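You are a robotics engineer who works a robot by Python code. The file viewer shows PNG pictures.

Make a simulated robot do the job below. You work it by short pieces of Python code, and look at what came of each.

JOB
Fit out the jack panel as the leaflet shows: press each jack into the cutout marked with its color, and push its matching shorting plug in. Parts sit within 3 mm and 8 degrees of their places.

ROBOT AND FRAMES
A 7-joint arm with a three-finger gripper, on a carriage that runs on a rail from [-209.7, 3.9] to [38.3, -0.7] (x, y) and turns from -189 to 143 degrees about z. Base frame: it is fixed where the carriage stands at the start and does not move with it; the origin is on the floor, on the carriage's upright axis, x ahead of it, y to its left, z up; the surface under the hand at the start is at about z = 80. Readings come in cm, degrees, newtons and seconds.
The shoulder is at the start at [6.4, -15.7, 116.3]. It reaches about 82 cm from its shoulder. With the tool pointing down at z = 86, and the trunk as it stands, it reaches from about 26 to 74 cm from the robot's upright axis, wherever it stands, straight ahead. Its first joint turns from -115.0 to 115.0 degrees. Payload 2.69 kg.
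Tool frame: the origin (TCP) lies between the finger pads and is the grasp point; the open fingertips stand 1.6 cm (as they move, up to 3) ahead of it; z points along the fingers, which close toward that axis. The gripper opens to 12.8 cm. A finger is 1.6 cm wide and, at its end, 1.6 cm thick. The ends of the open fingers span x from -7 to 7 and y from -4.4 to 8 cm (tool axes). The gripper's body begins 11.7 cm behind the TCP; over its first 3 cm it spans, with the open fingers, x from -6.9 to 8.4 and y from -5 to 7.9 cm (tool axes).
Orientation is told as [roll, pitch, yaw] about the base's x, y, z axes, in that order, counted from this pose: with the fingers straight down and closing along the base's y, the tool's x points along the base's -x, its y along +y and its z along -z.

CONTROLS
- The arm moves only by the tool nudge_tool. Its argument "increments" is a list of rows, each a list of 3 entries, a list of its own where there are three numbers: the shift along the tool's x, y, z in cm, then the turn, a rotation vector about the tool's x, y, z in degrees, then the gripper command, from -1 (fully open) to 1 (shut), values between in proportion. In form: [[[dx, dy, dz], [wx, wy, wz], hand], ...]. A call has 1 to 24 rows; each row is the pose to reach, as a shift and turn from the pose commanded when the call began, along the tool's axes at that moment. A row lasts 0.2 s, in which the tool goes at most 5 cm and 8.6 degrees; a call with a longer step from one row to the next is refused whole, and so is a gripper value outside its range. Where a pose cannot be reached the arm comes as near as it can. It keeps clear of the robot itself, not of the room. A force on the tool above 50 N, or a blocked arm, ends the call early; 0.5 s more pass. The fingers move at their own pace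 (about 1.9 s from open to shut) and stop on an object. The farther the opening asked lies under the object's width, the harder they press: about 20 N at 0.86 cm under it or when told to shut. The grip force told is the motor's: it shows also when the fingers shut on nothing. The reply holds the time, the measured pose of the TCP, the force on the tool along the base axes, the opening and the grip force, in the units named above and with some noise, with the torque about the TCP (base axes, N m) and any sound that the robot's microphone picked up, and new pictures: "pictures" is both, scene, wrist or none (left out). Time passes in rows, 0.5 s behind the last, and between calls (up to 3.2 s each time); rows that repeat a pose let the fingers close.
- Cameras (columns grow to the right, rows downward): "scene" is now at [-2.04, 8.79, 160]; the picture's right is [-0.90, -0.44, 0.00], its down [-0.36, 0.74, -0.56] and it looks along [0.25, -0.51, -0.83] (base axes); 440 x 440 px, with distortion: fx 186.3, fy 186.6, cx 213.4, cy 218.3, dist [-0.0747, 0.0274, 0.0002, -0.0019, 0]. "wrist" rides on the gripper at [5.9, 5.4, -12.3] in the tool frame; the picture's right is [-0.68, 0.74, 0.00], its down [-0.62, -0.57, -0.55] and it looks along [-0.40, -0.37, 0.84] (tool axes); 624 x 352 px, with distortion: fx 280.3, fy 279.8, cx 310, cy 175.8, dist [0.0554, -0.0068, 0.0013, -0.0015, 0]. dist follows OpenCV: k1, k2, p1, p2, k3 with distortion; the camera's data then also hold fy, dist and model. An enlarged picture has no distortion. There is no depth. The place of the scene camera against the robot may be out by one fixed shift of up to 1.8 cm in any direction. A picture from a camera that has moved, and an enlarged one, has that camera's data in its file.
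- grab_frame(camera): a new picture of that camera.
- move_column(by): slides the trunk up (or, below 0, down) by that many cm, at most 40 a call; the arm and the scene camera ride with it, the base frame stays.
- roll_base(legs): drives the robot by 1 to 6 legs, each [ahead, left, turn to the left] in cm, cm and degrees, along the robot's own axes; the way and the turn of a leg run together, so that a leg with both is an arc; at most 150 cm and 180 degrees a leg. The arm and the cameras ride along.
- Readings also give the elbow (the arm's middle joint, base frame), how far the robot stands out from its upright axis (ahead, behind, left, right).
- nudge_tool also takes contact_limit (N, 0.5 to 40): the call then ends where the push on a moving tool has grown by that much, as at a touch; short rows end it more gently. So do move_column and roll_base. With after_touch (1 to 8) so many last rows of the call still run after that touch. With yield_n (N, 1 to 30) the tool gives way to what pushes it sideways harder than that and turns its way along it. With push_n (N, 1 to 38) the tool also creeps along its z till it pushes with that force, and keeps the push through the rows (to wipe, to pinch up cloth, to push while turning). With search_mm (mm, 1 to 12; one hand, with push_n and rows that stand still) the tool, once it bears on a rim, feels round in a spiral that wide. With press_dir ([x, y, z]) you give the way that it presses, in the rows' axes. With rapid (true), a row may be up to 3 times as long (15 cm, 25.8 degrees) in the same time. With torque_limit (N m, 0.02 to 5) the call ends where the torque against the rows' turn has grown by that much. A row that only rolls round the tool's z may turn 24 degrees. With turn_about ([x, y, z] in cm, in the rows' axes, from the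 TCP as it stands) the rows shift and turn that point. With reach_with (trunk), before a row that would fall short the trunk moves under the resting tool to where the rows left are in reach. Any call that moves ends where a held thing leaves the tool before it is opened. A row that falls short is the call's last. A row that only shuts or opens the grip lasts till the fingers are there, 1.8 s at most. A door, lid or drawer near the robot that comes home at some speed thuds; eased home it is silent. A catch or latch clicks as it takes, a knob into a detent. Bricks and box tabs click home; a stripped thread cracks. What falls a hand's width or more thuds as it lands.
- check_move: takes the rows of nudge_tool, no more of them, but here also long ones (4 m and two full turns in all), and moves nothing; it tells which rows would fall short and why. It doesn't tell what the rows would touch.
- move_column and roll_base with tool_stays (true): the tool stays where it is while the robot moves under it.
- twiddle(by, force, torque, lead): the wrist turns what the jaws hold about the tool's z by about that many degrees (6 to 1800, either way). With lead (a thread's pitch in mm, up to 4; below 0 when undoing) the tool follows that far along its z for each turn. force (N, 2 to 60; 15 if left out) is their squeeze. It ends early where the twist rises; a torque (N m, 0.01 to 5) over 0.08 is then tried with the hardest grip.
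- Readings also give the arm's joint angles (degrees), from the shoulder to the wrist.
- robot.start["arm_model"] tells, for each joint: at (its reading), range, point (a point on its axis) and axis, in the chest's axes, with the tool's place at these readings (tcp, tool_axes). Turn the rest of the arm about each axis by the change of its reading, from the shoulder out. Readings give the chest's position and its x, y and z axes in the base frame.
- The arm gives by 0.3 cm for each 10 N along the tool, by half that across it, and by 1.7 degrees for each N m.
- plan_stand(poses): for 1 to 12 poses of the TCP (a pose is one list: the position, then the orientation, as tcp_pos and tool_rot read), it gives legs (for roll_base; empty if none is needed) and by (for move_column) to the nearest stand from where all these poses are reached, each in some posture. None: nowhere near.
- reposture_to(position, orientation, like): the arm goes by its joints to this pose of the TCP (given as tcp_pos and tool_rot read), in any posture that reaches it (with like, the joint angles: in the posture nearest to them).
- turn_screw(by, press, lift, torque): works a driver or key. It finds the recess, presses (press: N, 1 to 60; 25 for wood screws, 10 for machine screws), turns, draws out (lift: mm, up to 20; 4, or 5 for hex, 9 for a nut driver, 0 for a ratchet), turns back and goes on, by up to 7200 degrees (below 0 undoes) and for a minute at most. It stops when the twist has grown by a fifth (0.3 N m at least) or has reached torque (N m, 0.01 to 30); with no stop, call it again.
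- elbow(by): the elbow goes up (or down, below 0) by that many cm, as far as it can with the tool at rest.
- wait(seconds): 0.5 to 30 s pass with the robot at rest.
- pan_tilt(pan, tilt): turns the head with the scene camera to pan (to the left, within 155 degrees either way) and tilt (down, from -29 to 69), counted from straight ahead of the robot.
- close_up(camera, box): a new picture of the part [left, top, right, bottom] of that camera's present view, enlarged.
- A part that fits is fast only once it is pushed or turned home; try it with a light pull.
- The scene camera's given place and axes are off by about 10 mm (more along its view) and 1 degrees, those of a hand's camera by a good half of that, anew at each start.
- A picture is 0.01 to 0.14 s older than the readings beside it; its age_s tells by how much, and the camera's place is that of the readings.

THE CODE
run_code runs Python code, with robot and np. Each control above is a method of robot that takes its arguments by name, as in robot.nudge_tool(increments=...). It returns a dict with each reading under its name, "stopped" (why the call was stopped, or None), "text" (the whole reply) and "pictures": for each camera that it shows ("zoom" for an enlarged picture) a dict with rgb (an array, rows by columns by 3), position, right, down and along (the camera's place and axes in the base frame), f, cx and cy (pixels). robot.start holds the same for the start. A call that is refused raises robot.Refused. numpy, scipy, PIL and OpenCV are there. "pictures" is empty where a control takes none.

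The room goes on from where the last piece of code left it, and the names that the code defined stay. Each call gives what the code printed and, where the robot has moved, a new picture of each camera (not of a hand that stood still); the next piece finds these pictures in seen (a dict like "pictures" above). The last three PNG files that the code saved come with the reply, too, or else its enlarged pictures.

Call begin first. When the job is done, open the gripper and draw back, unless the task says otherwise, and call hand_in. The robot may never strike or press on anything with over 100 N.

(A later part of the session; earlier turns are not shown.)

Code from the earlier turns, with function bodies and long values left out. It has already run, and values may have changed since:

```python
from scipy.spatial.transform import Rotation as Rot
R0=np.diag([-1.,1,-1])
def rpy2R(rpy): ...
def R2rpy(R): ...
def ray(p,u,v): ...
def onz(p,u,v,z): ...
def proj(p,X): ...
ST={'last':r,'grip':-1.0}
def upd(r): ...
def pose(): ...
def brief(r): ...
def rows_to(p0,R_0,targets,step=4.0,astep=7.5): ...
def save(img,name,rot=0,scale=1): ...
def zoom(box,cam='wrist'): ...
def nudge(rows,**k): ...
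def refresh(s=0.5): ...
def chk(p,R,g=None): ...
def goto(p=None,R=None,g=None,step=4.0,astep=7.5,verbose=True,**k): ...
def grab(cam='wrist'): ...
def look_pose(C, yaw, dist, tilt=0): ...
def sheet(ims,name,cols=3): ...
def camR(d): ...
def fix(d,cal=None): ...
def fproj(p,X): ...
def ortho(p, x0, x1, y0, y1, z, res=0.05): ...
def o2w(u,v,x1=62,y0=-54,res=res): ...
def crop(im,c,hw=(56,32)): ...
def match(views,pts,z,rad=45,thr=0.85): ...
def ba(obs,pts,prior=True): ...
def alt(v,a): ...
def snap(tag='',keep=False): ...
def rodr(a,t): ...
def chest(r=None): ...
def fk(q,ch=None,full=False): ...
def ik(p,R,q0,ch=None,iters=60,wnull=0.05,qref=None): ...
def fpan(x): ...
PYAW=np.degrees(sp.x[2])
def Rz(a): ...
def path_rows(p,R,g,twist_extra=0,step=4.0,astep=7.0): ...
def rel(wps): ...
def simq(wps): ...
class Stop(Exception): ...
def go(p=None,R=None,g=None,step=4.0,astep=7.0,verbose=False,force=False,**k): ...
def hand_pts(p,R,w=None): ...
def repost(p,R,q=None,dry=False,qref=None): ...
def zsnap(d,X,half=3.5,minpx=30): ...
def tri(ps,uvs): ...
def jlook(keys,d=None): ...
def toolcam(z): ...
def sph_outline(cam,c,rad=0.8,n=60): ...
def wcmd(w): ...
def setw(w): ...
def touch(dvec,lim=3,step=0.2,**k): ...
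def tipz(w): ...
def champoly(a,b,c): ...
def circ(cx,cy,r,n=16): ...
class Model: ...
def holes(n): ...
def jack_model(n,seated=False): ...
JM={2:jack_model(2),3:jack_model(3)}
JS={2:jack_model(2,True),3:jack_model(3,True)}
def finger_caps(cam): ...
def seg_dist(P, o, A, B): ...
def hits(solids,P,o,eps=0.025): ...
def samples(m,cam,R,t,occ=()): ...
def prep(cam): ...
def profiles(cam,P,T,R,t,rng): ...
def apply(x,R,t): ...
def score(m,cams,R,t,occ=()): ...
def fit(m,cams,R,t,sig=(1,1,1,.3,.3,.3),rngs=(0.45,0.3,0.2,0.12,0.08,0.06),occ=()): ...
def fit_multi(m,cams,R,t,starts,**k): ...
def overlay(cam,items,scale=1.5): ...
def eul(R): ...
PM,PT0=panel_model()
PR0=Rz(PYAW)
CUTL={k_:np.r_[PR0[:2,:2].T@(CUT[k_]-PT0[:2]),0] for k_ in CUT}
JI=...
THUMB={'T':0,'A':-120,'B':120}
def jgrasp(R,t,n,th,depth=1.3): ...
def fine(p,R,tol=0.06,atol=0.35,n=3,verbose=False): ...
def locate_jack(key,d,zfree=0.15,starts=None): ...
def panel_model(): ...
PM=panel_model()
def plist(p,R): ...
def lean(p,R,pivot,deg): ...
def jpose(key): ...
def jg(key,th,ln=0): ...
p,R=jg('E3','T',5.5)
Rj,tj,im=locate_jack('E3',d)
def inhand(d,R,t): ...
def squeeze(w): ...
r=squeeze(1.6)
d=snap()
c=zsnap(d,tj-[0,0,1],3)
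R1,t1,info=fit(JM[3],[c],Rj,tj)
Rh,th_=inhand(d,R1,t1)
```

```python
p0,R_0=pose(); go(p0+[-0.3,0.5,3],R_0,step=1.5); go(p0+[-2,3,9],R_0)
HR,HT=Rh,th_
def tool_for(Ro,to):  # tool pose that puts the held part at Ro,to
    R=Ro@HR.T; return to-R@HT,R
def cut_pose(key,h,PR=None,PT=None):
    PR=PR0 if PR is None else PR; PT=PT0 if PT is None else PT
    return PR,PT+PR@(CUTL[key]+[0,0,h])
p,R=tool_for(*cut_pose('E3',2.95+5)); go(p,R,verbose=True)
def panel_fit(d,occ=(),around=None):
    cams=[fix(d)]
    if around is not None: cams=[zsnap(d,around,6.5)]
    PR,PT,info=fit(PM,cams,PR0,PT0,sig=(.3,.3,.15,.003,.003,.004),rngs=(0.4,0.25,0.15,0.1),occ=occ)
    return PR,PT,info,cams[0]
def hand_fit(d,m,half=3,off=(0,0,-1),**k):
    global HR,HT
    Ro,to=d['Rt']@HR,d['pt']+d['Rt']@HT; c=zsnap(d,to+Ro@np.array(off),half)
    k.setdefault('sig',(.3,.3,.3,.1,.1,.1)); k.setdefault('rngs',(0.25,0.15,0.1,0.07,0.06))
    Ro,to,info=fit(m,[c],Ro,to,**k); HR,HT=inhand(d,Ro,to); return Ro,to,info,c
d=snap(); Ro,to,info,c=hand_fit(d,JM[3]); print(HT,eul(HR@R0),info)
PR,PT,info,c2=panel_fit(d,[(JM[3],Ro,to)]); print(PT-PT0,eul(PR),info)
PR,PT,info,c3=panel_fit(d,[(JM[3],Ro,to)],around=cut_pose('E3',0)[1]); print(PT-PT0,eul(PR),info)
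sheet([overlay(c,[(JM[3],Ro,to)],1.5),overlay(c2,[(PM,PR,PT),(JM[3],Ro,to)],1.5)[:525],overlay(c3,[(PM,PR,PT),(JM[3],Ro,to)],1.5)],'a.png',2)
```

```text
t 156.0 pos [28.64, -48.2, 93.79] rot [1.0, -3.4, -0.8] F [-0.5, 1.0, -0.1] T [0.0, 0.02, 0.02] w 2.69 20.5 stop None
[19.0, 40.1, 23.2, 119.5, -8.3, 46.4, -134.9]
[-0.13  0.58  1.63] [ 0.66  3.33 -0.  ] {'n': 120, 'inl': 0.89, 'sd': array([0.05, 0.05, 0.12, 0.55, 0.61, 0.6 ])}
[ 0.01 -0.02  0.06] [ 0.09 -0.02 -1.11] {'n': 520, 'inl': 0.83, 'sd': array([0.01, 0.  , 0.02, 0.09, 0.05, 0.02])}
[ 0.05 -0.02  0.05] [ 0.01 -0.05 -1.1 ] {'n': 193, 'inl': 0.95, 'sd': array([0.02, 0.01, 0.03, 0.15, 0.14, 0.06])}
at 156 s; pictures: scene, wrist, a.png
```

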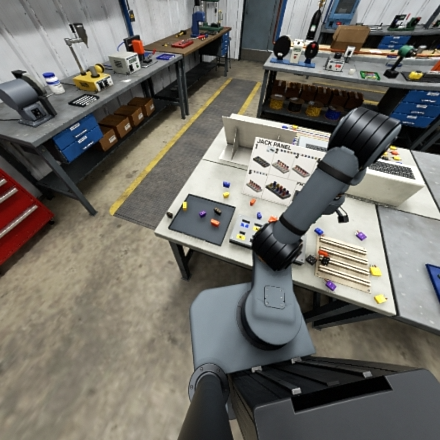

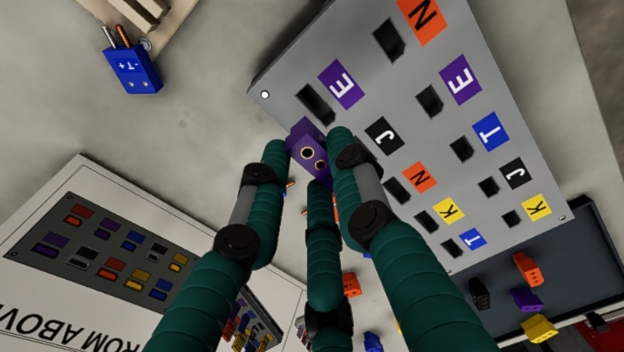

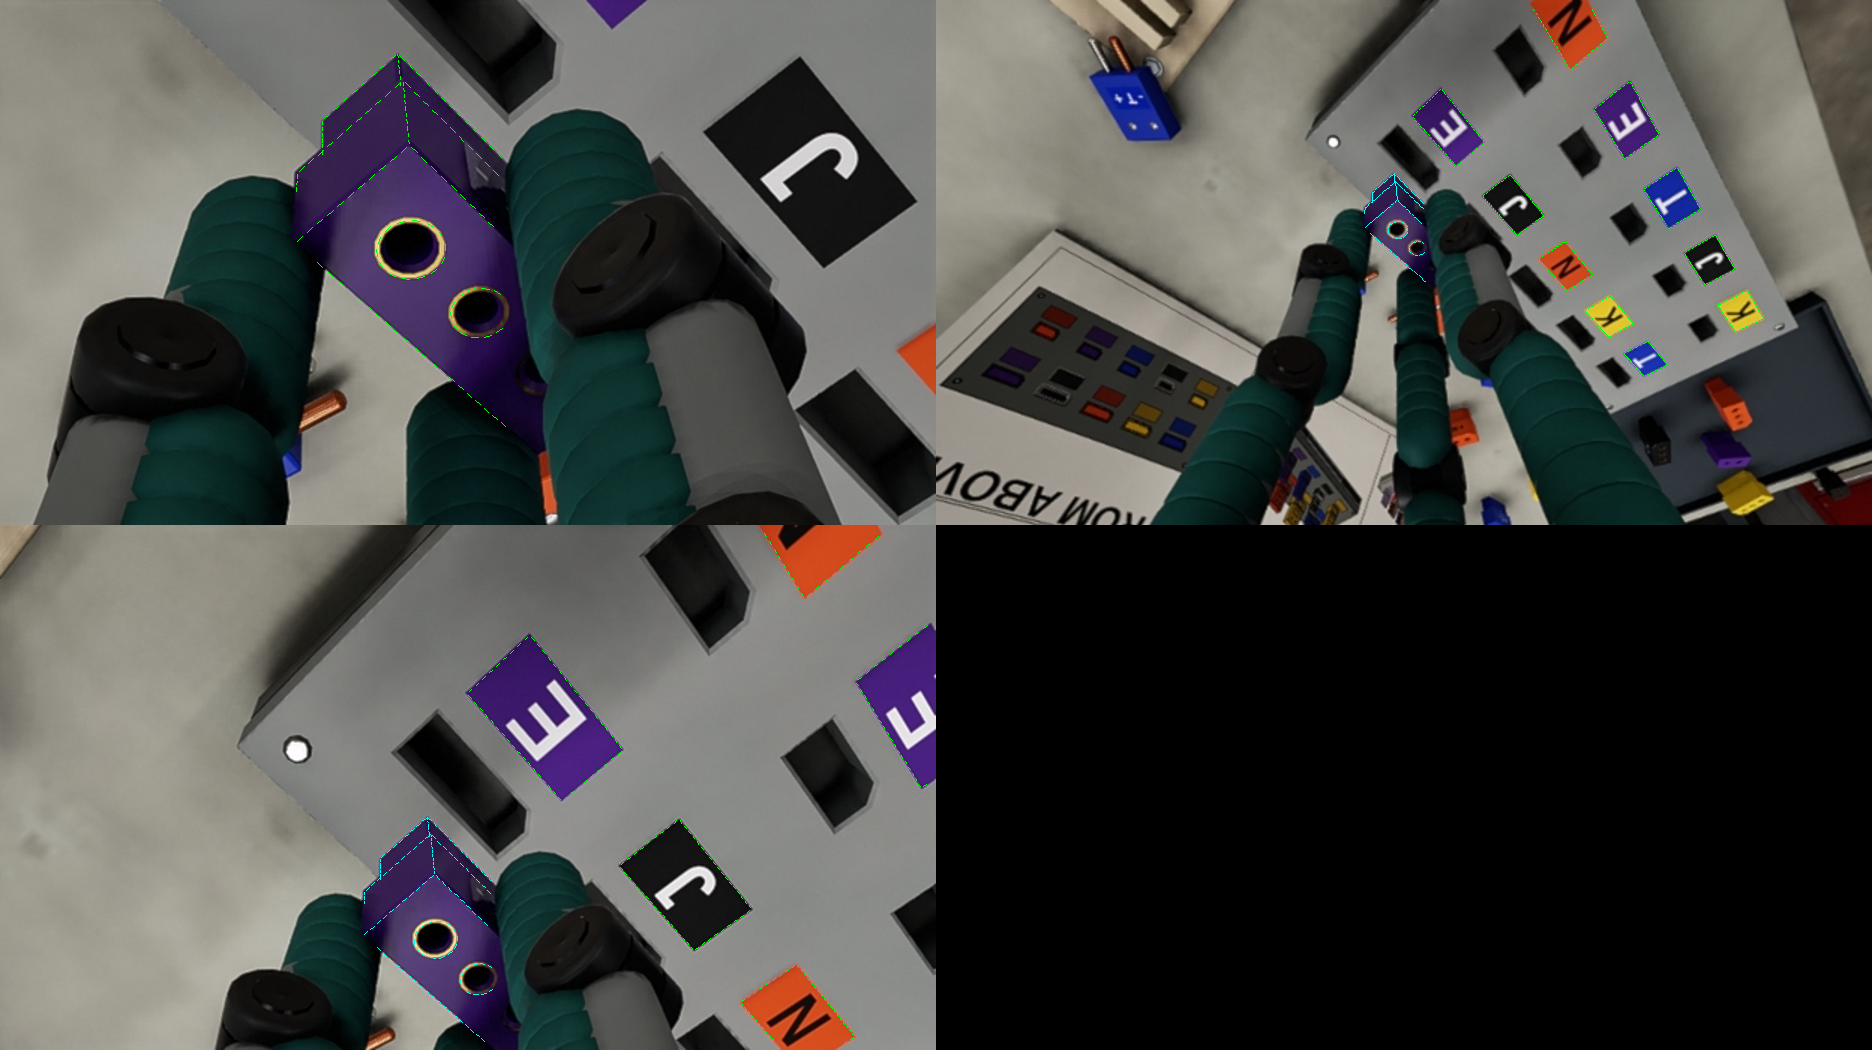

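```python
def correct(d,PR,PT):
    Q=PR0@PR.T; e=dict(d); e.pop('G',None)
    e['position']=Q@(d['position']-PT)+PT0; e['pt']=Q@(d['pt']-PT)+PT0; e['Rt']=Q@d['Rt']
    for k_ in ('right','down','along'): e[k_]=Q@d[k_]
    return e
def psnap(held=None,around=None):
    d=snap(); occ=[(held,d['Rt']@HR,d['pt']+d['Rt']@HT)] if held is not None else []
    occ+=placed_items()
    cams=[fix(d)]
    if around is not None: cams.append(zsnap(d,around,6.5))
    PR,PT,info=fit(PM,cams,PR0,PT0,sig=(.15,.15,.1,.003,.003,.003),rngs=(0.4,0.25,0.15,0.1),occ=occ)
    e=correct(d,PR,PT); e['pinfo']=info; e['corr']=e['pt']-d['pt']; return e
PLACED={}
def placed_items(): return [v for v in PLACED.values()]
prev=psnap(JM[3])
for dv in [(0,0,0),(0.1,0,0),(0.1,0,0),(-0.1,0,0),(0,0.1,0),(0,0.1,0),(0,-0.1,0),(0,0,-0.3),(0,0,-0.3),(0,0,-1),(0.05,0.05,0),(0,0,0)]:
    nudge([[list(map(float,prev['Rt'].T@dv)),[0,0,0],ST['grip']]]*2); d=psnap(JM[3])
    print(dv,'true',d['pt']-prev['pt'],'rot',Rot.from_matrix(d['Rt']@prev['Rt'].T).as_rotvec(degrees=True),'corr',d['corr']); prev=d
```

```text
(0, 0, 0) true [-0.  0. -0.] rot [-0.01 -0.01 -0.01] corr [-0.01  0.05 -0.05]
(0.1, 0, 0) true [0.2  0.06 0.04] rot [-0.01  0.01  0.49] corr [-0.02  0.03 -0.04]
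(0.1, 0, 0) true [-0.01  0.    0.  ] rot [-0.    0.   -0.01] corr [-0.02  0.03 -0.04]
(-0.1, 0, 0) true [-0.   -0.01  0.09] rot [ 0.02 -0.    0.  ] corr [-0.03 -0.09 -0.07]
(0, 0.1, 0) true [0.1  0.21 0.08] rot [-0.01 -0.01  0.  ] corr [0.03 0.07 0.06]
(0, 0.1, 0) true [-0.04  0.09 -0.01] rot [-0.    0.   -0.01] corr [-0.03  0.02 -0.02]
(0, -0.1, 0) true [ 0. -0.  0.] rot [-0.    0.    0.01] corr [-0.03  0.02 -0.02]
(0, 0, -0.3) true [-0.06 -0.14 -0.25] rot [ 0. -0. -0.] corr [-0.   -0.05 -0.02]
(0, 0, -0.3) true [ 0.   -0.01 -0.32] rot [0.   0.   0.01] corr [-0.04 -0.09  0.01]
(0, 0, -1) true [ 0.04  0.12 -1.  ] rot [ 0.01 -0.01 -0.01] corr [ 0.02 -0.01 -0.05]
(0.05, 0.05, 0) true [-0.  0.  0.] rot [0. 0. 0.] corr [ 0.02 -0.01 -0.05]
(0, 0, 0) true [0. 0. 0.] rot [-0.  0. -0.] corr [ 0.02 -0.01 -0.05]
at 170 s; pictures: scene, wrist
```

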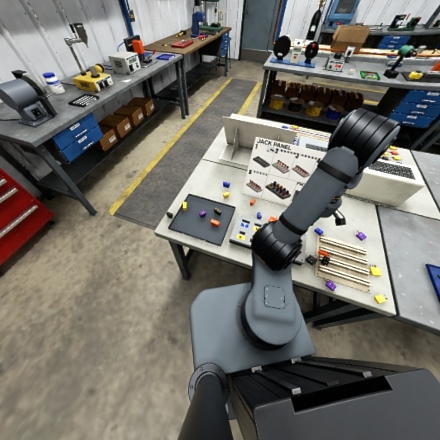

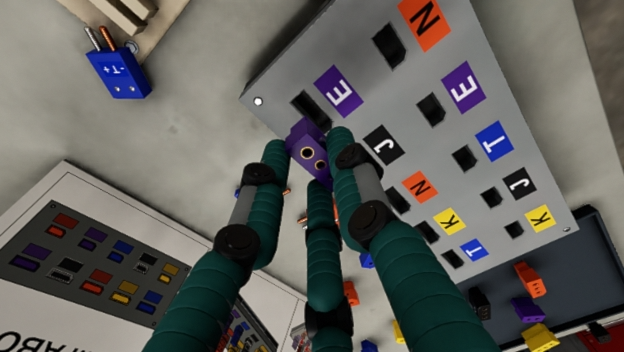

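```python
def servo(Ro,to,m,tip,around=None,tol=0.06,ztol=0.15,atol=0.6,n=6,gain=0.8,verbose=True):
    # bring the held part (frame Ro,to) there; error judged at its point tip
    tip=np.array(tip,float)
    for i in range(n+1):
        d=psnap(m,around); Rc,tc=d['Rt']@HR,d['pt']+d['Rt']@HT
        e=(to+Ro@tip)-(tc+Rc@tip); rv=Rot.from_matrix(Ro@Rc.T).as_rotvec(degrees=True)
        okr=np.abs(rv).max()<atol
        if (np.abs(e[:2]).max()<tol and abs(e[2])<ztol and okr) or i==n: break
        if okr: rv=rv*0
        Q=Rot.from_rotvec(rv,degrees=True).as_matrix(); tp=tc+Rc@tip
        g_=gain if np.linalg.norm(e)<0.25 else 1
        pn=tp+e*g_+Q@(d['pt']-tp); dv=d['Rt'].T@(pn-d['pt']); rt=d['Rt'].T@rv
        k_=int(max(1,np.ceil(np.linalg.norm(dv)/1.5),np.ceil(np.linalg.norm(rt)/4)))
        nudge([[list(map(float,dv*j/k_)),list(map(float,rt*j/k_)),ST['grip']] for j in list(range(1,k_+1))+[k_]])
    if verbose: print('servo',i,'err',e,'rot',rv)
    return d,e
def part_state(d,Rg,tg,tip):
    Rc,tc=d['Rt']@HR,d['pt']+d['Rt']@HT; tip=np.array(tip,float)
    return Rg.T@((tc+Rc@tip)-(tg+Rg@tip)),eul(Rg.T@Rc)
key='E3'; ar=cut_pose(key,0)[1]
d,e=servo(*cut_pose(key,2.93+0.4),JM[3],[0,0,-2.93],ar)
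r=touch([0,0,-1.2],6,0.1); brief(r)
d=psnap(JM[3],ar); Ro,to,info,c=hand_fit(d,JM[3]); print(HT,eul(HR@R0),info); print(part_state(d,*cut_pose(key,1.55),[0,0,-2.93]),ST['last']['mean force'])
save(overlay(c,[(JM[3],Ro,to)],1.5),'a.png')
```

```text
servo 2 err [ 0.01  0.04 -0.06] rot [0.02 0.   0.14]
t 175.6 pos [28.68, -47.53, 88.29] rot [0.7, -3.4, -1.3] F [-0.1, 0.6, 0.1] T [-0.02, 0.02, 0.02] w 2.69 19.7 stop stopped in row 11: the force on the tool changed by as much as was asked; the commanded pose now lies on the row's line, as far along as the tool got
[-0.09  0.61  1.54] [-0.39  4.61  0.36] {'n': 133, 'inl': 0.95, 'sd': array([0.04, 0.05, 0.11, 0.54, 0.73, 0.56])}
(array([-0.17,  0.08,  1.05]), array([ 1.24,  1.34, -0.51])) [-0.59, 1.29, -0.25]
at 176 s; pictures: scene, wrist, a.png
```

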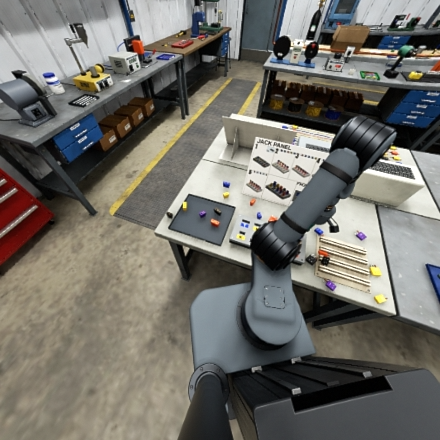

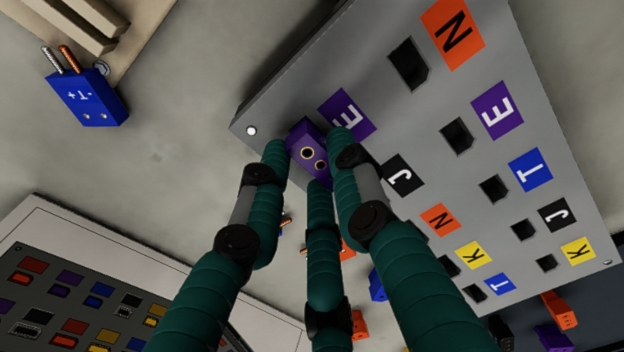

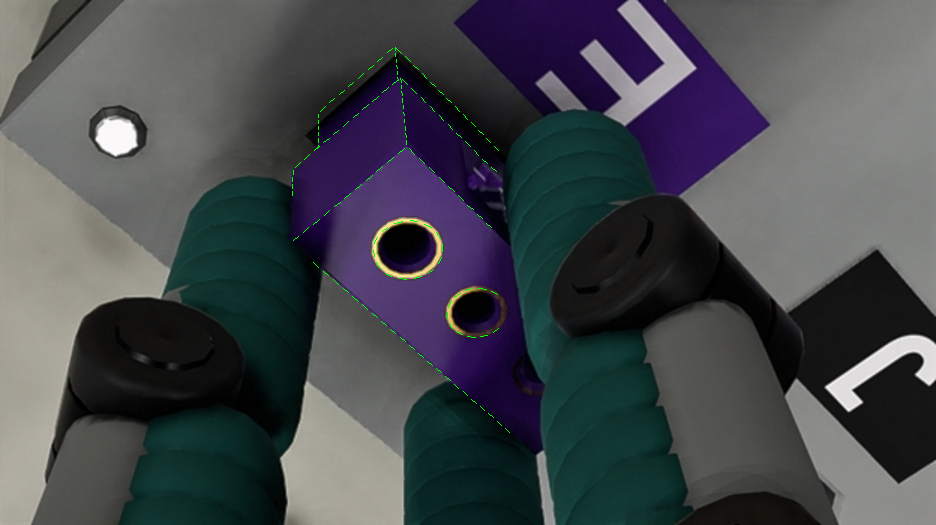

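```python
Ro,to,info,c=hand_fit(d,JS[3]); print(HT,eul(HR@R0),info); print(part_state(d,*cut_pose(key,1.55),[0,0,-2.93]))
r=touch([0,0,-1.5],22,0.1); brief(r); print([l for l in r['text'].split('\n') if 'sound' in l or 'click' in l])
d=psnap(JM[3],ar); Ro,to,info,c=hand_fit(d,JS[3]); print(HT,eul(HR@R0),info); print(part_state(d,*cut_pose(key,1.55),[0,0,0]),ST['last']['mean force'])
save(overlay(c,[(JS[3],Ro,to)],1.5),'a.png')
```

```text
[-0.07  0.62  1.5 ] [-0.66  4.65  0.25] {'n': 109, 'inl': 0.95, 'sd': array([0.04, 0.05, 0.11, 0.87, 0.87, 0.6 ])}
(array([-0.18,  0.11,  1.09]), array([ 1.49,  1.38, -0.41]))
t 179.5 pos [28.84, -47.44, 87.5] rot [0.8, -3.4, -1.2] F [2.1, 1.5, 14.0] T [0.12, -0.07, -0.04] w 2.69 19.6 stop None
[]
[-0.09  0.6   1.54] [-0.89  4.44  0.19] {'n': 102, 'inl': 0.93, 'sd': array([0.05, 0.05, 0.12, 0.9 , 0.86, 0.61])}
(array([-0.11,  0.01,  0.24]), array([ 1.56,  1.  , -0.28])) [2.12, 1.19, 14.91]
at 180 s; pictures: scene, wrist, a.png
```

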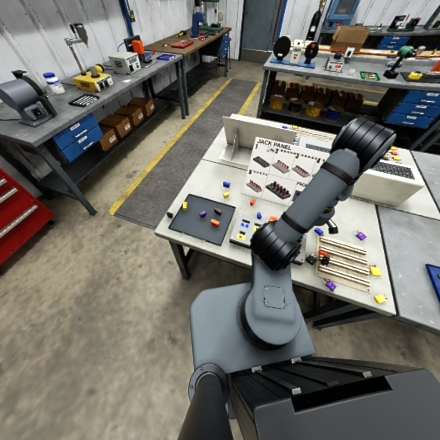

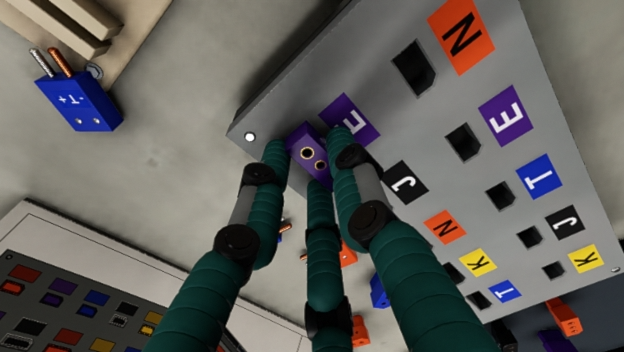

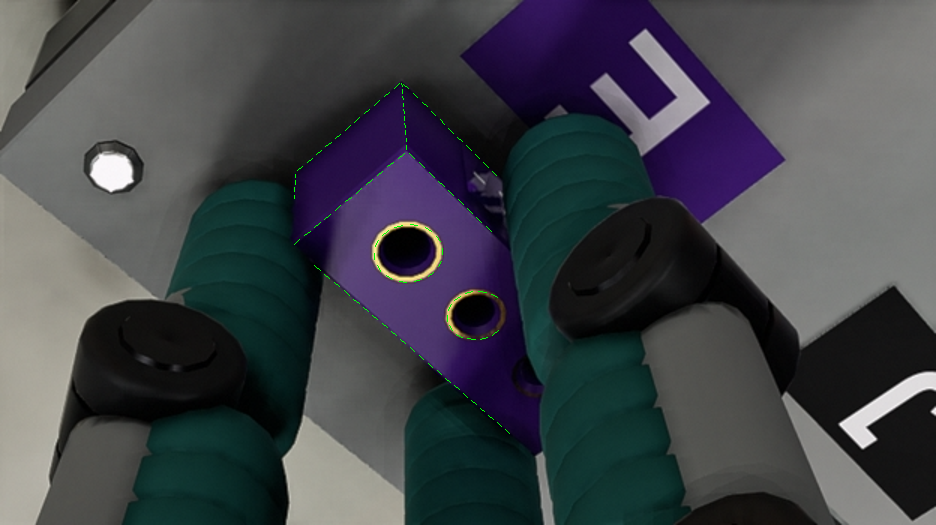

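```python
def extra(r):
    known=('t:','tcp_pos','tool_rot','ft_','grip_','joint','elbow','trunk','robot x','stands','chest','head pan','mean force')
    L=[l for l in r['text'].split('\n') if not l.startswith(known)]
    if L: print('   >>',L)
for i in range(3):
    r=touch([0,0,-0.2],12,0.1); brief(r); extra(r)
    d=psnap(JM[3],ar); Ro,to,info,c=hand_fit(d,JS[3]); print(HT,d['pt'],part_state(d,*cut_pose(key,1.55),[0,0,0]),ST['last']['mean force'])
    if r['stopped']: break
save(overlay(c,[(JS[3],Ro,to)],1.5),'a.png')
```

```text
t 180.6 pos [28.72, -47.53, 87.35] rot [0.6, -3.3, -1.3] F [0.6, 1.1, 18.1] T [0.09, -0.01, 0.04] w 2.69 19.8 stop None
[-0.1   0.6   1.55] [ 28.78 -47.56  87.25] (array([-0.09,  0.01,  0.12]), array([ 1.44,  1.27, -0.43])) [1.08, 0.47, 17.43]
t 181.7 pos [28.73, -47.52, 87.34] rot [0.6, -3.3, -1.2] F [1.0, 1.0, 20.7] T [0.08, 0.0, 0.04] w 2.69 19.5 stop None
[-0.11  0.59  1.58] [ 28.78 -47.56  87.23] (array([-0.07,  0.  ,  0.08]), array([ 1.38,  1.43, -0.52])) [1.12, 0.94, 20.42]
t 183.0 pos [28.75, -47.52, 87.08] rot [0.5, -3.3, -1.3] F [3.3, 1.8, 23.8] T [0.03, 0.11, -0.02] w 2.69 20.2 stop None
[-0.16  0.56  1.43] [ 28.77 -47.55  87.02] (array([-0.05, -0.01,  0.02]), array([ 1.11,  1.49, -0.72])) [3.12, 1.46, 23.68]
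at 184 s; pictures: scene, wrist, a.png
```

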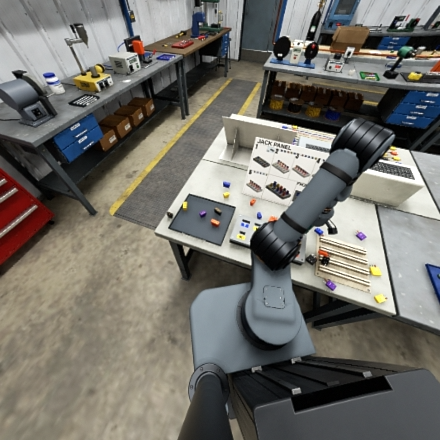

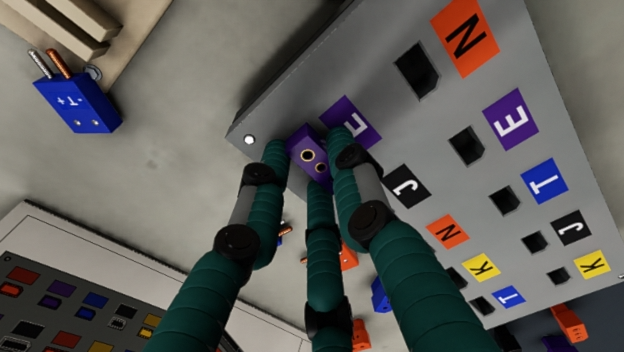

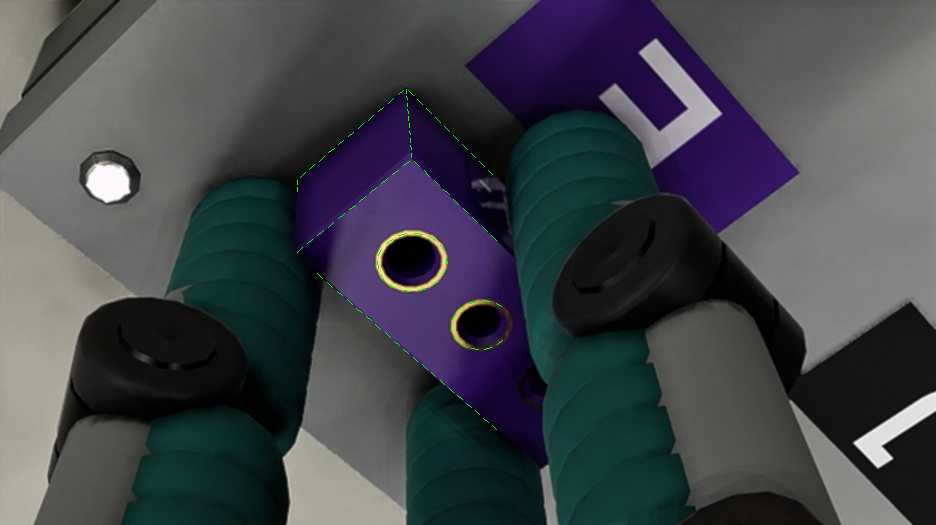

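```python
def mv(dv,g=None,n=None,**k):
    p0,R_0=pose(); dv=np.array(dv,float); n=n or max(1,int(np.ceil(np.linalg.norm(dv)/1.5)))
    if g is not None: ST['grip']=g
    return nudge([[list(map(float,R_0.T@dv*i/n)),[0,0,0],ST['grip']] for i in range(1,n+1)],**k)
r=mv([0,0,0.6]); brief(r)
r=setw(4.2); brief(r)
r=mv([0,0,3.0]); 
def seat_check(key,d=None,m=None,h=1.55):
    n=int(key[1]); m=m or JS[n]; d=d or psnap(None,cut_pose(key,0)[1]); Rg,tg=cut_pose(key,h)
    c=zsnap(d,tg-[0,0,.5],2.6); R,t,info=fit(m,[c],Rg,tg,sig=(.03,.03,.3,.03,.03,.03),rngs=(0.25,0.15,0.1,0.07,0.06))
    print(key,'offset',Rg.T@(t-tg),eul(Rg.T@R),info); return R,t,overlay(c,[(m,R,t)],1.0)
R1,t1,im1=seat_check(key)
def press_top(top,th,F=32,h0=0.5):
    R=rpy2R([0,0,PYAW+THUMB[th]]); p=np.array(top)+PR0@[0,-0.23,0]+[0,0,tipz(0.45)]
    setw(0.5); go(p+[0,0,h0],R,step=1.5); d=fine(p+[0,0,h0],R,tol=0.15,atol=1,n=1)
    r=touch([0,0,-2.3],F,0.1); brief(r); extra(r); 
    return r
r=press_top(cut_pose(key,1.55)[1],'T')
r=mv([0,0,3.0]); setw(5.5)
R1,t1,im2=seat_check(key); sheet([im1,im2],'a.png',2)
```

```text
t 183.9 pos [28.76, -47.51, 87.05] rot [0.5, -3.1, -1.3] F [1.8, 0.1, 8.4] T [-0.06, 0.17, -0.01] w 2.69 19.9 stop None
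t 185.1 pos [28.71, -47.52, 87.13] rot [0.3, -2.8, -1.2] F [1.0, 0.2, 1.9] T [0.01, 0.01, 0.01] w 4.14 0.0 stop None
E3 offset [-0.03 -0.01  0.  ] [ 0.6   1.19 -0.46] {'n': 151, 'inl': 0.94, 'sd': array([0.02, 0.02, 0.05, 0.74, 0.68, 0.38])}
t 194.2 pos [29.1, -47.12, 88.26] rot [-0.5, -0.1, -1.1] F [-1.9, -0.7, 5.7] T [-0.05, 0.11, 0.01] w 0.35 0.0 stop stopped in row 19: the force on the tool changed by as much as was asked; the commanded pose now lies on the row's line, as far along as the tool got
   >> ["stopped in row 19: the force on the tool changed by as much as was asked; the commanded pose now lies on the row's line, as far along as the tool got"]
E3 offset [-0.01  0.   -0.02] [ 0.79  0.96 -0.13] {'n': 183, 'inl': 0.93, 'sd': array([0.02, 0.02, 0.05, 0.58, 0.68, 0.33])}
at 196 s; pictures: scene, wrist, a.png
```

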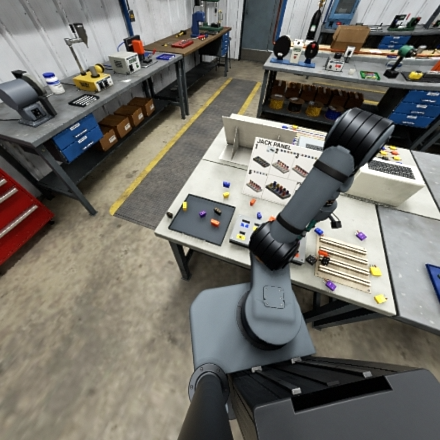

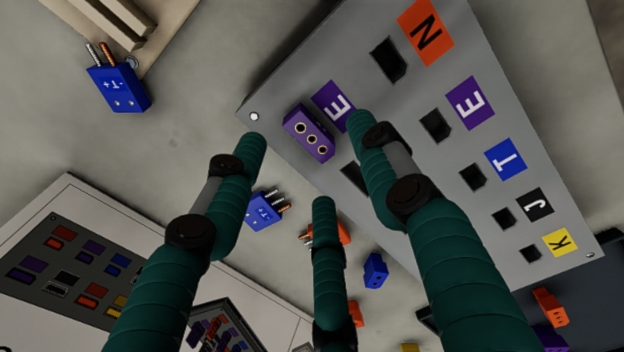

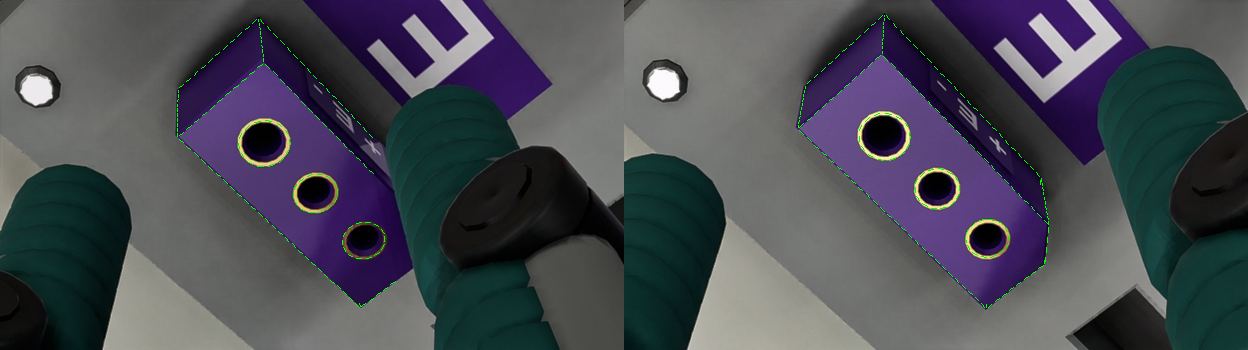

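```python
PLACED['E3']=(JS[3],*cut_pose('E3',1.55))
def up_to(z,step=3):
    p0,R_0=pose()
    if p0[2]<z-0.2: go([p0[0],p0[1],z],R_0,step=step)
def pick_jack(key,th,ln=0,wopen=4.3,zs=94):
    global HR,HT
    n=int(key[1]); up_to(zs); p,R=jg(key,th,ln); z=R[:,2]
    go(p-z*(zs-p[2]),R,g=wcmd(5.5)); go(p-3.5*z,R)
    d=snap(); Rj,tj,im0=locate_jack(key,d)
    if np.linalg.norm(jg(key,th,ln)[0]-p)>1.2: save(im0,'a.png'); raise Stop('jack far from guess')
    p,R=jg(key,th,ln); ST['grip']=wcmd(wopen); d=fine(p-1.8*z,R,tol=0.12,atol=0.7,n=2)
    r=touch(p-d['pt'],4,0.3)
    if r['stopped']: brief(r); save(im0,'a.png'); raise Stop('touched on the way down')
    for i in range(4):
        d=snap(); Rj,tj,im1=locate_jack(key,d,starts=[[0]*6]); p,R=jg(key,th,ln); e=p-d['pt']; rv=Rot.from_matrix(d['Rt'].T@R).as_rotvec(degrees=True)
        if np.abs(Rj.T@e).max()<0.11 or i==3: break
        nudge([[list(map(float,d['Rt'].T@e*0.9)),list(map(float,rv*(np.abs(rv).max()>0.8))),ST['grip']]]*2)
    r=squeeze(1.5); brief(r); extra(r)
    HR,HT=inhand(d,Rj,tj)
    mv([0,0,1.5],n=3); mv([0,0,2.0])
    d=snap(); Ro,to,info,c=hand_fit(d,JM[n]); print('in hand',HT,eul(Rz(-THUMB[th]).T@R0@HR),info,ST['last']['grip_width'])
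    up_to(zs)
    return [im0,im1,overlay(c,[(JM[n],Ro,to)],1.0)]
def place_jack(key,th,zs=94):
    n=int(key[1]); ar=cut_pose(key,0)[1]; ims=[]
    p,R=tool_for(*cut_pose(key,2.93+2.5)); go([p[0],p[1],max(zs,p[2])],R); go(p,R)
    d=psnap(JM[n],ar); Ro,to,info,c=hand_fit(d,JM[n]); print('in hand',HT,eul(Rz(-THUMB[th]).T@R0@HR),info); ims.append(overlay(c,[(JM[n],Ro,to)],1.0))
    if info['inl']<0.6: sheet(ims,'a.png'); raise Stop('poor in-hand fit')
    for tr in range(3):
        d,e=servo(*cut_pose(key,2.93+0.25),JM[n],[0,0,-2.93],ar)
        r=touch([0,0,-0.9],8,0.1); d=psnap(JM[n],ar); s_,a_=part_state(d,*cut_pose(key,0),[0,0,-2.93]); print(' first push',s_,a_,ST['last']['mean force'],bool(r['stopped']))
        if s_[2]<-0.2: break
        mv([0,0,0.5])
    else:
        sheet(ims+[zsnap(d,ar,3)['rgb']],'a.png'); raise Stop('not entering')
    r=touch([0,0,-(1.38+s_[2])-0.65],19,0.1); extra(r); d=psnap(JM[n],ar); s_,a_=part_state(d,*cut_pose(key,1.55),[0,0,0]); F=ST['last']['mean force']; print(' second push',s_,a_,F)
    if s_[2]>0.7: sheet(ims+[zsnap(d,ar,3)['rgb']],'a.png'); raise Stop('stuck early')
    if F[2]>4: mv([0,0,0.035*F[2]])
    setw(4.2); mv([0,0,2.6])
    press_top(cut_pose(key,1.55)[1],th,h0=0.5+max(0,s_[2]))
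    mv([0,0,3.0]); setw(5.5)
    R1,t1,im=seat_check(key); PLACED[key]=(JS[n],*cut_pose(key,1.55))
    return ims+[im]
ims=pick_jack('J3','B'); sheet(ims,'a.png')
```

```text
J3 [ 67.99 -49.98  83.46] [  0.02  -0.03 156.67] {'n': 192, 'inl': 0.96, 'sd': array([0.02, 0.03, 0.06, 0.21, 0.21, 0.41]), 'score': 6.77}
J3 [ 67.91 -50.07  83.49] [  0.03  -0.01 156.43] {'n': 136, 'inl': 0.88, 'sd': array([0.04, 0.04, 0.08, 0.22, 0.22, 0.57]), 'score': 6.15}
J3 [ 67.96 -50.02  83.5 ] [  0.02  -0.01 156.34] {'n': 131, 'inl': 0.92, 'sd': array([0.04, 0.04, 0.08, 0.22, 0.22, 0.57]), 'score': 6.14}
t 208.4 pos [68.19, -49.38, 84.98] rot [0.0, 0.1, -83.2] F [0.1, -1.0, -0.2] T [0.01, -0.01, -0.01] w 2.63 20.1 stop None
in hand [-0.46 -0.24  1.51] [0.98 0.68 0.57] {'n': 63, 'inl': 1.0, 'sd': array([0.06, 0.09, 0.16, 1.55, 3.12, 2.36])} 2.62
at 211 s; pictures: scene, wrist, a.png
```

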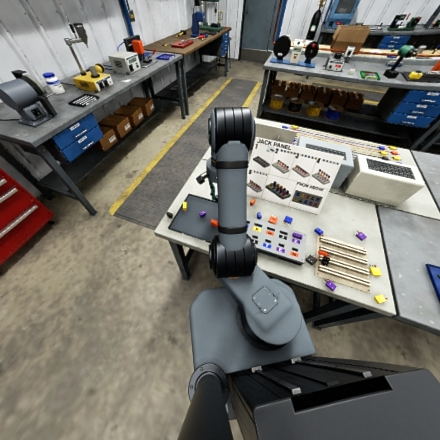

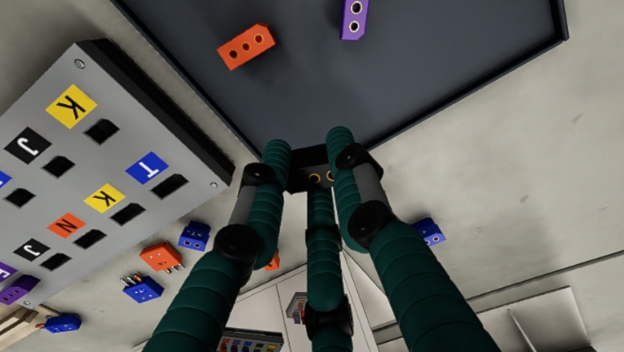

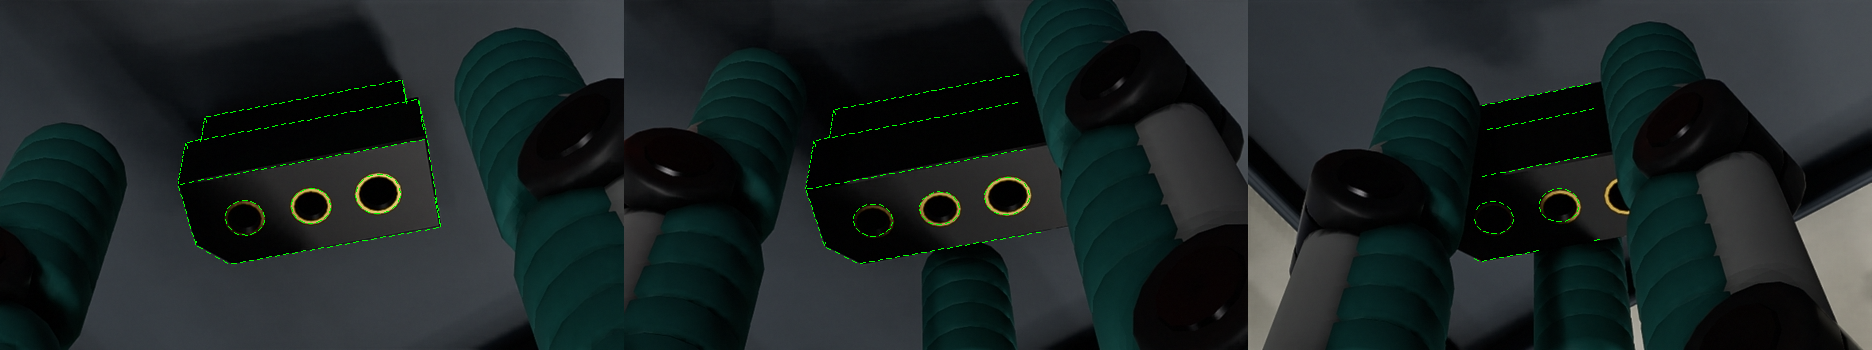

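```python
def hand_fit(d,m,half=3,off=(0,0,-1),**k):
    global HR,HT
    Ro,to=d['Rt']@HR,d['pt']+d['Rt']@HT; c=zsnap(d,to+Ro@np.array(off),half)
    k.setdefault('sig',(.15,.15,.1,.025,.025,.025)); k.setdefault('rngs',(0.25,0.15,0.1,0.07,0.06))
    Ro,to,info=fit(m,[c],Ro,to,**k); HR,HT=inhand(d,Ro,to); return Ro,to,info,c
HR=R0@Rz(-120)
ims=place_jack('J3','B'); sheet(ims,'a.png',2); print(ST['last']['joint angles'])
```

```text
in hand [-0.5  -0.26  1.51] [ 0.11  0.18 -0.27] {'n': 70, 'inl': 0.84, 'sd': array([0.02, 0.05, 0.08, 0.6 , 1.25, 1.02])}
servo 2 err [ 0.   -0.01 -0.08] rot [-0.39 -0.03  0.16]
 first push [-0.05  0.08  2.57] [ 0.47 -0.16 -0.21] [1.9, 0.82, 2.78] False
servo 3 err [0.03 0.03 0.01] rot [-0.39 -0.02  0.18]
 first push [-0.02  0.08  2.43] [ 0.42  0.02 -0.19] [-0.02, 0.72, 5.08] False
servo 1 err [-0.01  0.04  0.01] rot [-0.37 -0.03  0.17]
 first push [0.   0.07 2.52] [ 0.69  0.03 -0.18] [-0.18, 2.39, 2.88] False
Traceback (most recent call last):
  File "code42", line 8, in <module>
    ims=place_jack('J3','B'); sheet(ims,'a.png',2); print(ST['last']['joint angles'])
  File "code41", line 36, in place_jack
    sheet(ims+[zsnap(d,ar,3)['rgb']],'a.png'); raise Stop('not entering')
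                                               ^^^^^^^^^^^^^^^^^^^^^^^^^^
Stop: not entering
at 236 s; pictures: scene, wrist, a.png
```

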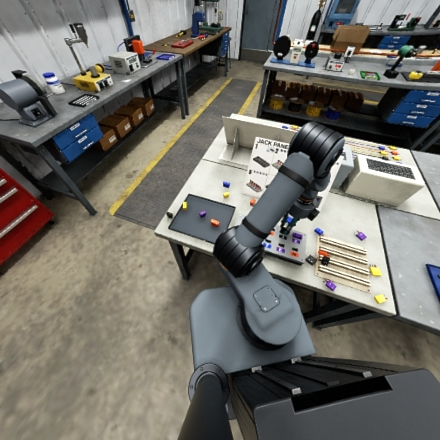

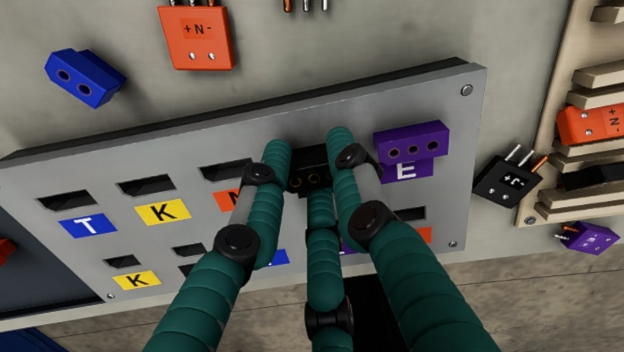

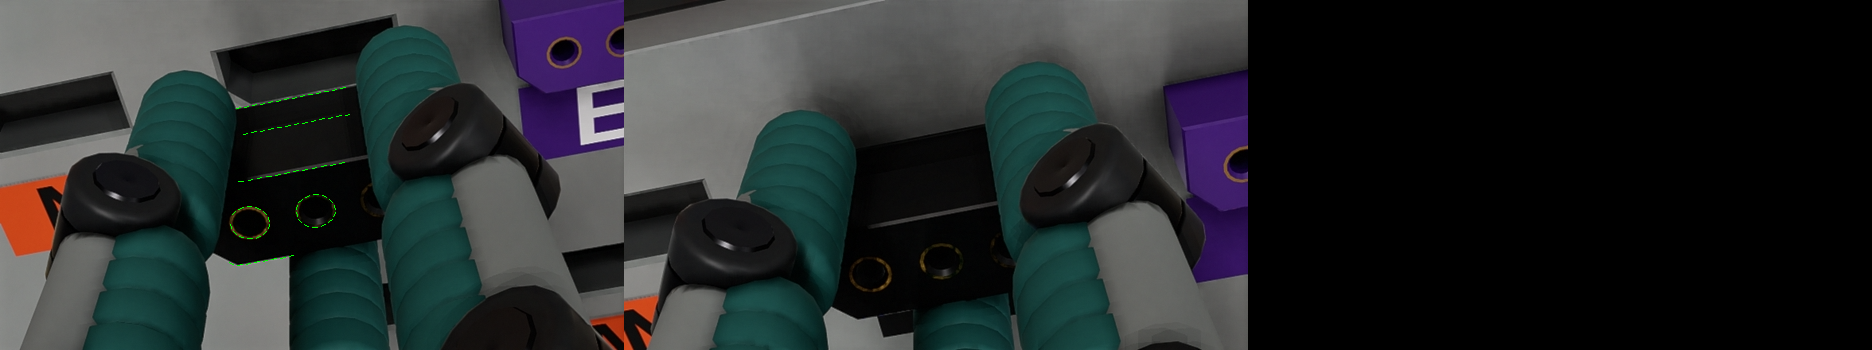

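```python
def place_jack(key,th,zs=94,resume=False):
    n=int(key[1]); ar=cut_pose(key,0)[1]; ims=[]
    if not resume:
        p,R=tool_for(*cut_pose(key,2.93+2.5)); go([p[0],p[1],max(zs,p[2])],R); go(p,R)
        d=psnap(JM[n],ar); Ro,to,info,c=hand_fit(d,JM[n]); print('in hand',HT,eul(Rz(-THUMB[th]).T@R0@HR),info); ims.append(overlay(c,[(JM[n],Ro,to)],1.0))
        if info['inl']<0.6: sheet(ims,'a.png'); raise Stop('poor in-hand fit')
    for tr in range(3):
        d,e=servo(*cut_pose(key,2.93+0.25),JM[n],[0,0,-2.93],ar)
        r=touch([0,0,-0.9],8,0.1); d=psnap(JM[n],ar); s_,a_=part_state(d,*cut_pose(key,2.93),[0,0,-2.93]); print(' first push',s_,a_,ST['last']['mean force'],bool(r['stopped']))
        if s_[2]<-0.2: break
        mv([0,0,0.5])
    else:
        sheet(ims+[zsnap(d,ar,3)['rgb']],'a.png'); raise Stop('not entering')
    r=touch([0,0,-(1.38+s_[2])-0.65],19,0.1); d=psnap(JM[n],ar); s_,a_=part_state(d,*cut_pose(key,1.55),[0,0,0]); F=ST['last']['mean force']; print(' second push',s_,a_,F,bool(r['stopped']))
    if s_[2]>0.7: sheet(ims+[zsnap(d,ar,3)['rgb']],'a.png'); raise Stop('stuck early')
    if F[2]>4: mv([0,0,0.035*F[2]])
    setw(4.2); mv([0,0,2.6])
    press_top(cut_pose(key,1.55)[1],th,h0=0.5+max(0,s_[2]))
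    mv([0,0,3.0]); setw(5.5)
    R1,t1,im=seat_check(key); PLACED[key]=(JS[n],*cut_pose(key,1.55))
    return ims+[im]
def extra(r):
    known=('t:','tcp_pos','tool_rot','ft_','grip_','joint','elbow','trunk','robot x','stands','chest','head pan','mean force','stopped in row')
    L=[l for l in r['text'].split('\n') if not l.startswith(known)]
    if L: print('   >>',L)
def brief(r):
    print('t',r['t'],'pos',r['tcp_pos'],'rot',r['tool_rot'],'F',r['ft_force'],'T',r['ft_torque'],'w',r['grip_width'],r['grip_force'],'stop',(r['stopped'] or '')[:70])
ims=place_jack('J3','B',resume=True); sheet(ims,'a.png',2); print(ST['last']['joint angles'])
```

```text
servo 2 err [-0.05 -0.06 -0.03] rot [-0.4  -0.03  0.16]
 first push [ 0.01  0.07 -0.5 ] [ 0.66  0.42 -0.16] [-1.39, 1.69, -0.38] True
 second push [0.03 0.04 0.34] [ 0.8   0.41 -0.2 ] [-1.47, 2.53, 1.92] True
t 255.3 pos [34.96, -47.49, 88.26] rot [0.0, 0.0, 118.8] F [-0.4, 0.0, 4.2] T [-0.03, 0.04, 0.01] w 0.39 0.5 stop stopped in row 22: the force on the tool changed by as much as was ask
   >> ['heard: snap']
J3 offset [-0.01 -0.    0.06] [-1.14  0.35  0.19] {'n': 185, 'inl': 0.99, 'sd': array([0.01, 0.02, 0.05, 0.59, 0.61, 0.4 ])}
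[-18.3, 75.8, 32.2, 110.6, -11.1, 43.6, 110.5]
at 258 s; pictures: scene, wrist, a.png
```

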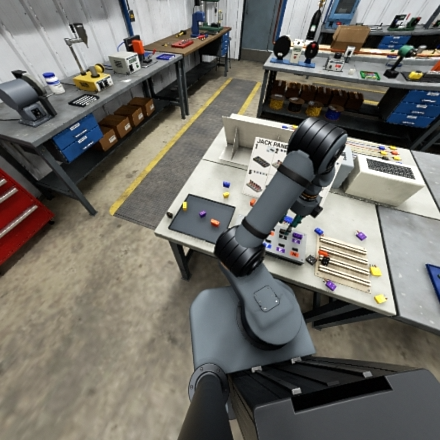

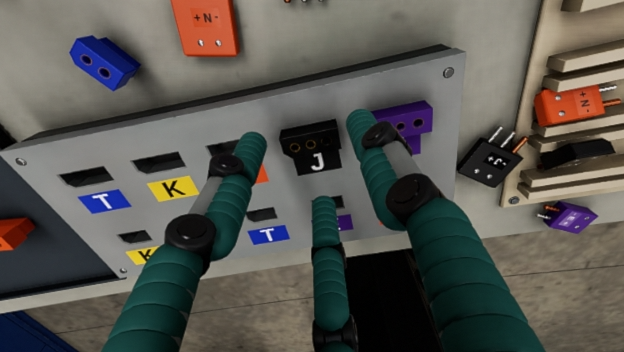

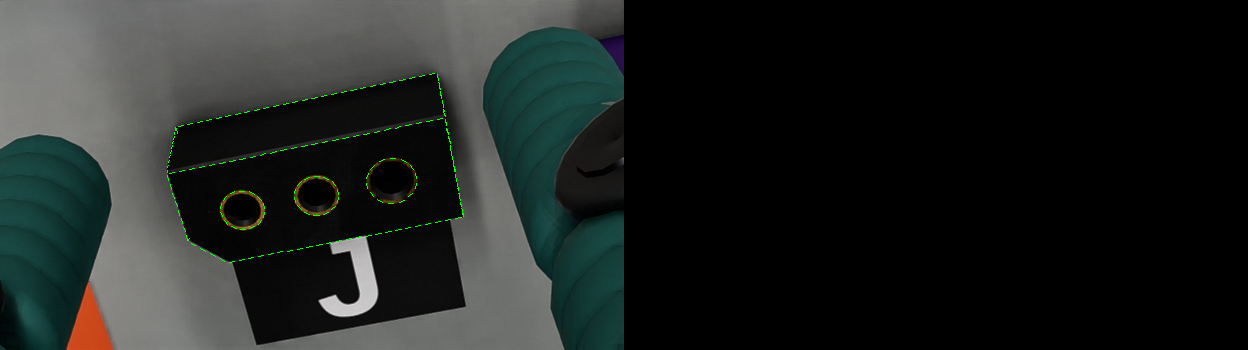

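```python
SOUNDS=[]
def upd(r):
    ST['last']=r
    for l in r['text'].split('\n'):
        if l.startswith('heard'): SOUNDS.append((r['t'],l)); print('   ##',r['t'],l)
    return r
ims=pick_jack('N3','A'); ims+=place_jack('N3','A'); sheet(ims,'a.png'); print(ST['last']['joint angles'])
```

```text
N3 [ 67.09 -42.75  83.51] [ 0.07 -0.   -8.  ] {'n': 211, 'inl': 0.91, 'sd': array([0.03, 0.01, 0.07, 0.21, 0.22, 0.29]), 'score': 7.55}
N3 [ 67.18 -42.71  83.65] [ 0.08  0.01 -8.12] {'n': 216, 'inl': 0.86, 'sd': array([0.04, 0.01, 0.06, 0.21, 0.22, 0.28]), 'score': 7.44}
N3 [ 67.19 -42.68  83.69] [ 0.08 -0.01 -8.1 ] {'n': 214, 'inl': 0.87, 'sd': array([0.04, 0.01, 0.07, 0.21, 0.22, 0.28]), 'score': 7.43}
t 271.0 pos [67.19, -43.24, 85.3] rot [0.1, -0.2, -127.9] F [0.1, -1.0, 2.5] T [-0.01, 0.02, 0.02] w 2.09 11.9 stop 
in hand [ 0.31 -0.29  1.51] [ 0.23  0.09 -0.32] {'n': 28, 'inl': 0.68, 'sd': array([0.06, 0.03, 0.09, 1.41, 1.09, 1.13])} 2.09
in hand [ 0.2  -0.29  1.48] [-0.46  0.16 -1.04] {'n': 48, 'inl': 0.73, 'sd': array([0.05, 0.03, 0.09, 0.95, 1.14, 0.93])}
servo 3 err [-0.04 -0.   -0.08] rot [0.21 0.12 0.28]
 first push [0.19 0.03 0.26] [-0.22  0.1  -0.3 ] [-0.28, 0.16, -0.42] True
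servo 1 err [-0.02  0.01 -0.01] rot [ 0.21 -0.08  0.3 ]
 first push [-0.    0.04  0.26] [ 0.18  0.41 -0.27] [0.26, -0.01, 0.93] True
servo 1 err [-0.   -0.02 -0.02] rot [-0.06 -0.43  0.26]
 first push [ 0.03 -0.07  0.25] [ 0.05  0.43 -0.28] [0.44, 0.05, 0.41] True
Traceback (most recent call last):
  File "code44", line 8, in <module>
    ims=pick_jack('N3','A'); ims+=place_jack('N3','A'); sheet(ims,'a.png'); print(ST['last']['joint angles'])
                                  ~~~~~~~~~~^^^^^^^^^^
  File "code43", line 14, in place_jack
    sheet(ims+[zsnap(d,ar,3)['rgb']],'a.png'); raise Stop('not entering')
                                               ^^^^^^^^^^^^^^^^^^^^^^^^^^
Stop: not entering
at 292 s; pictures: scene, wrist, a.png
```

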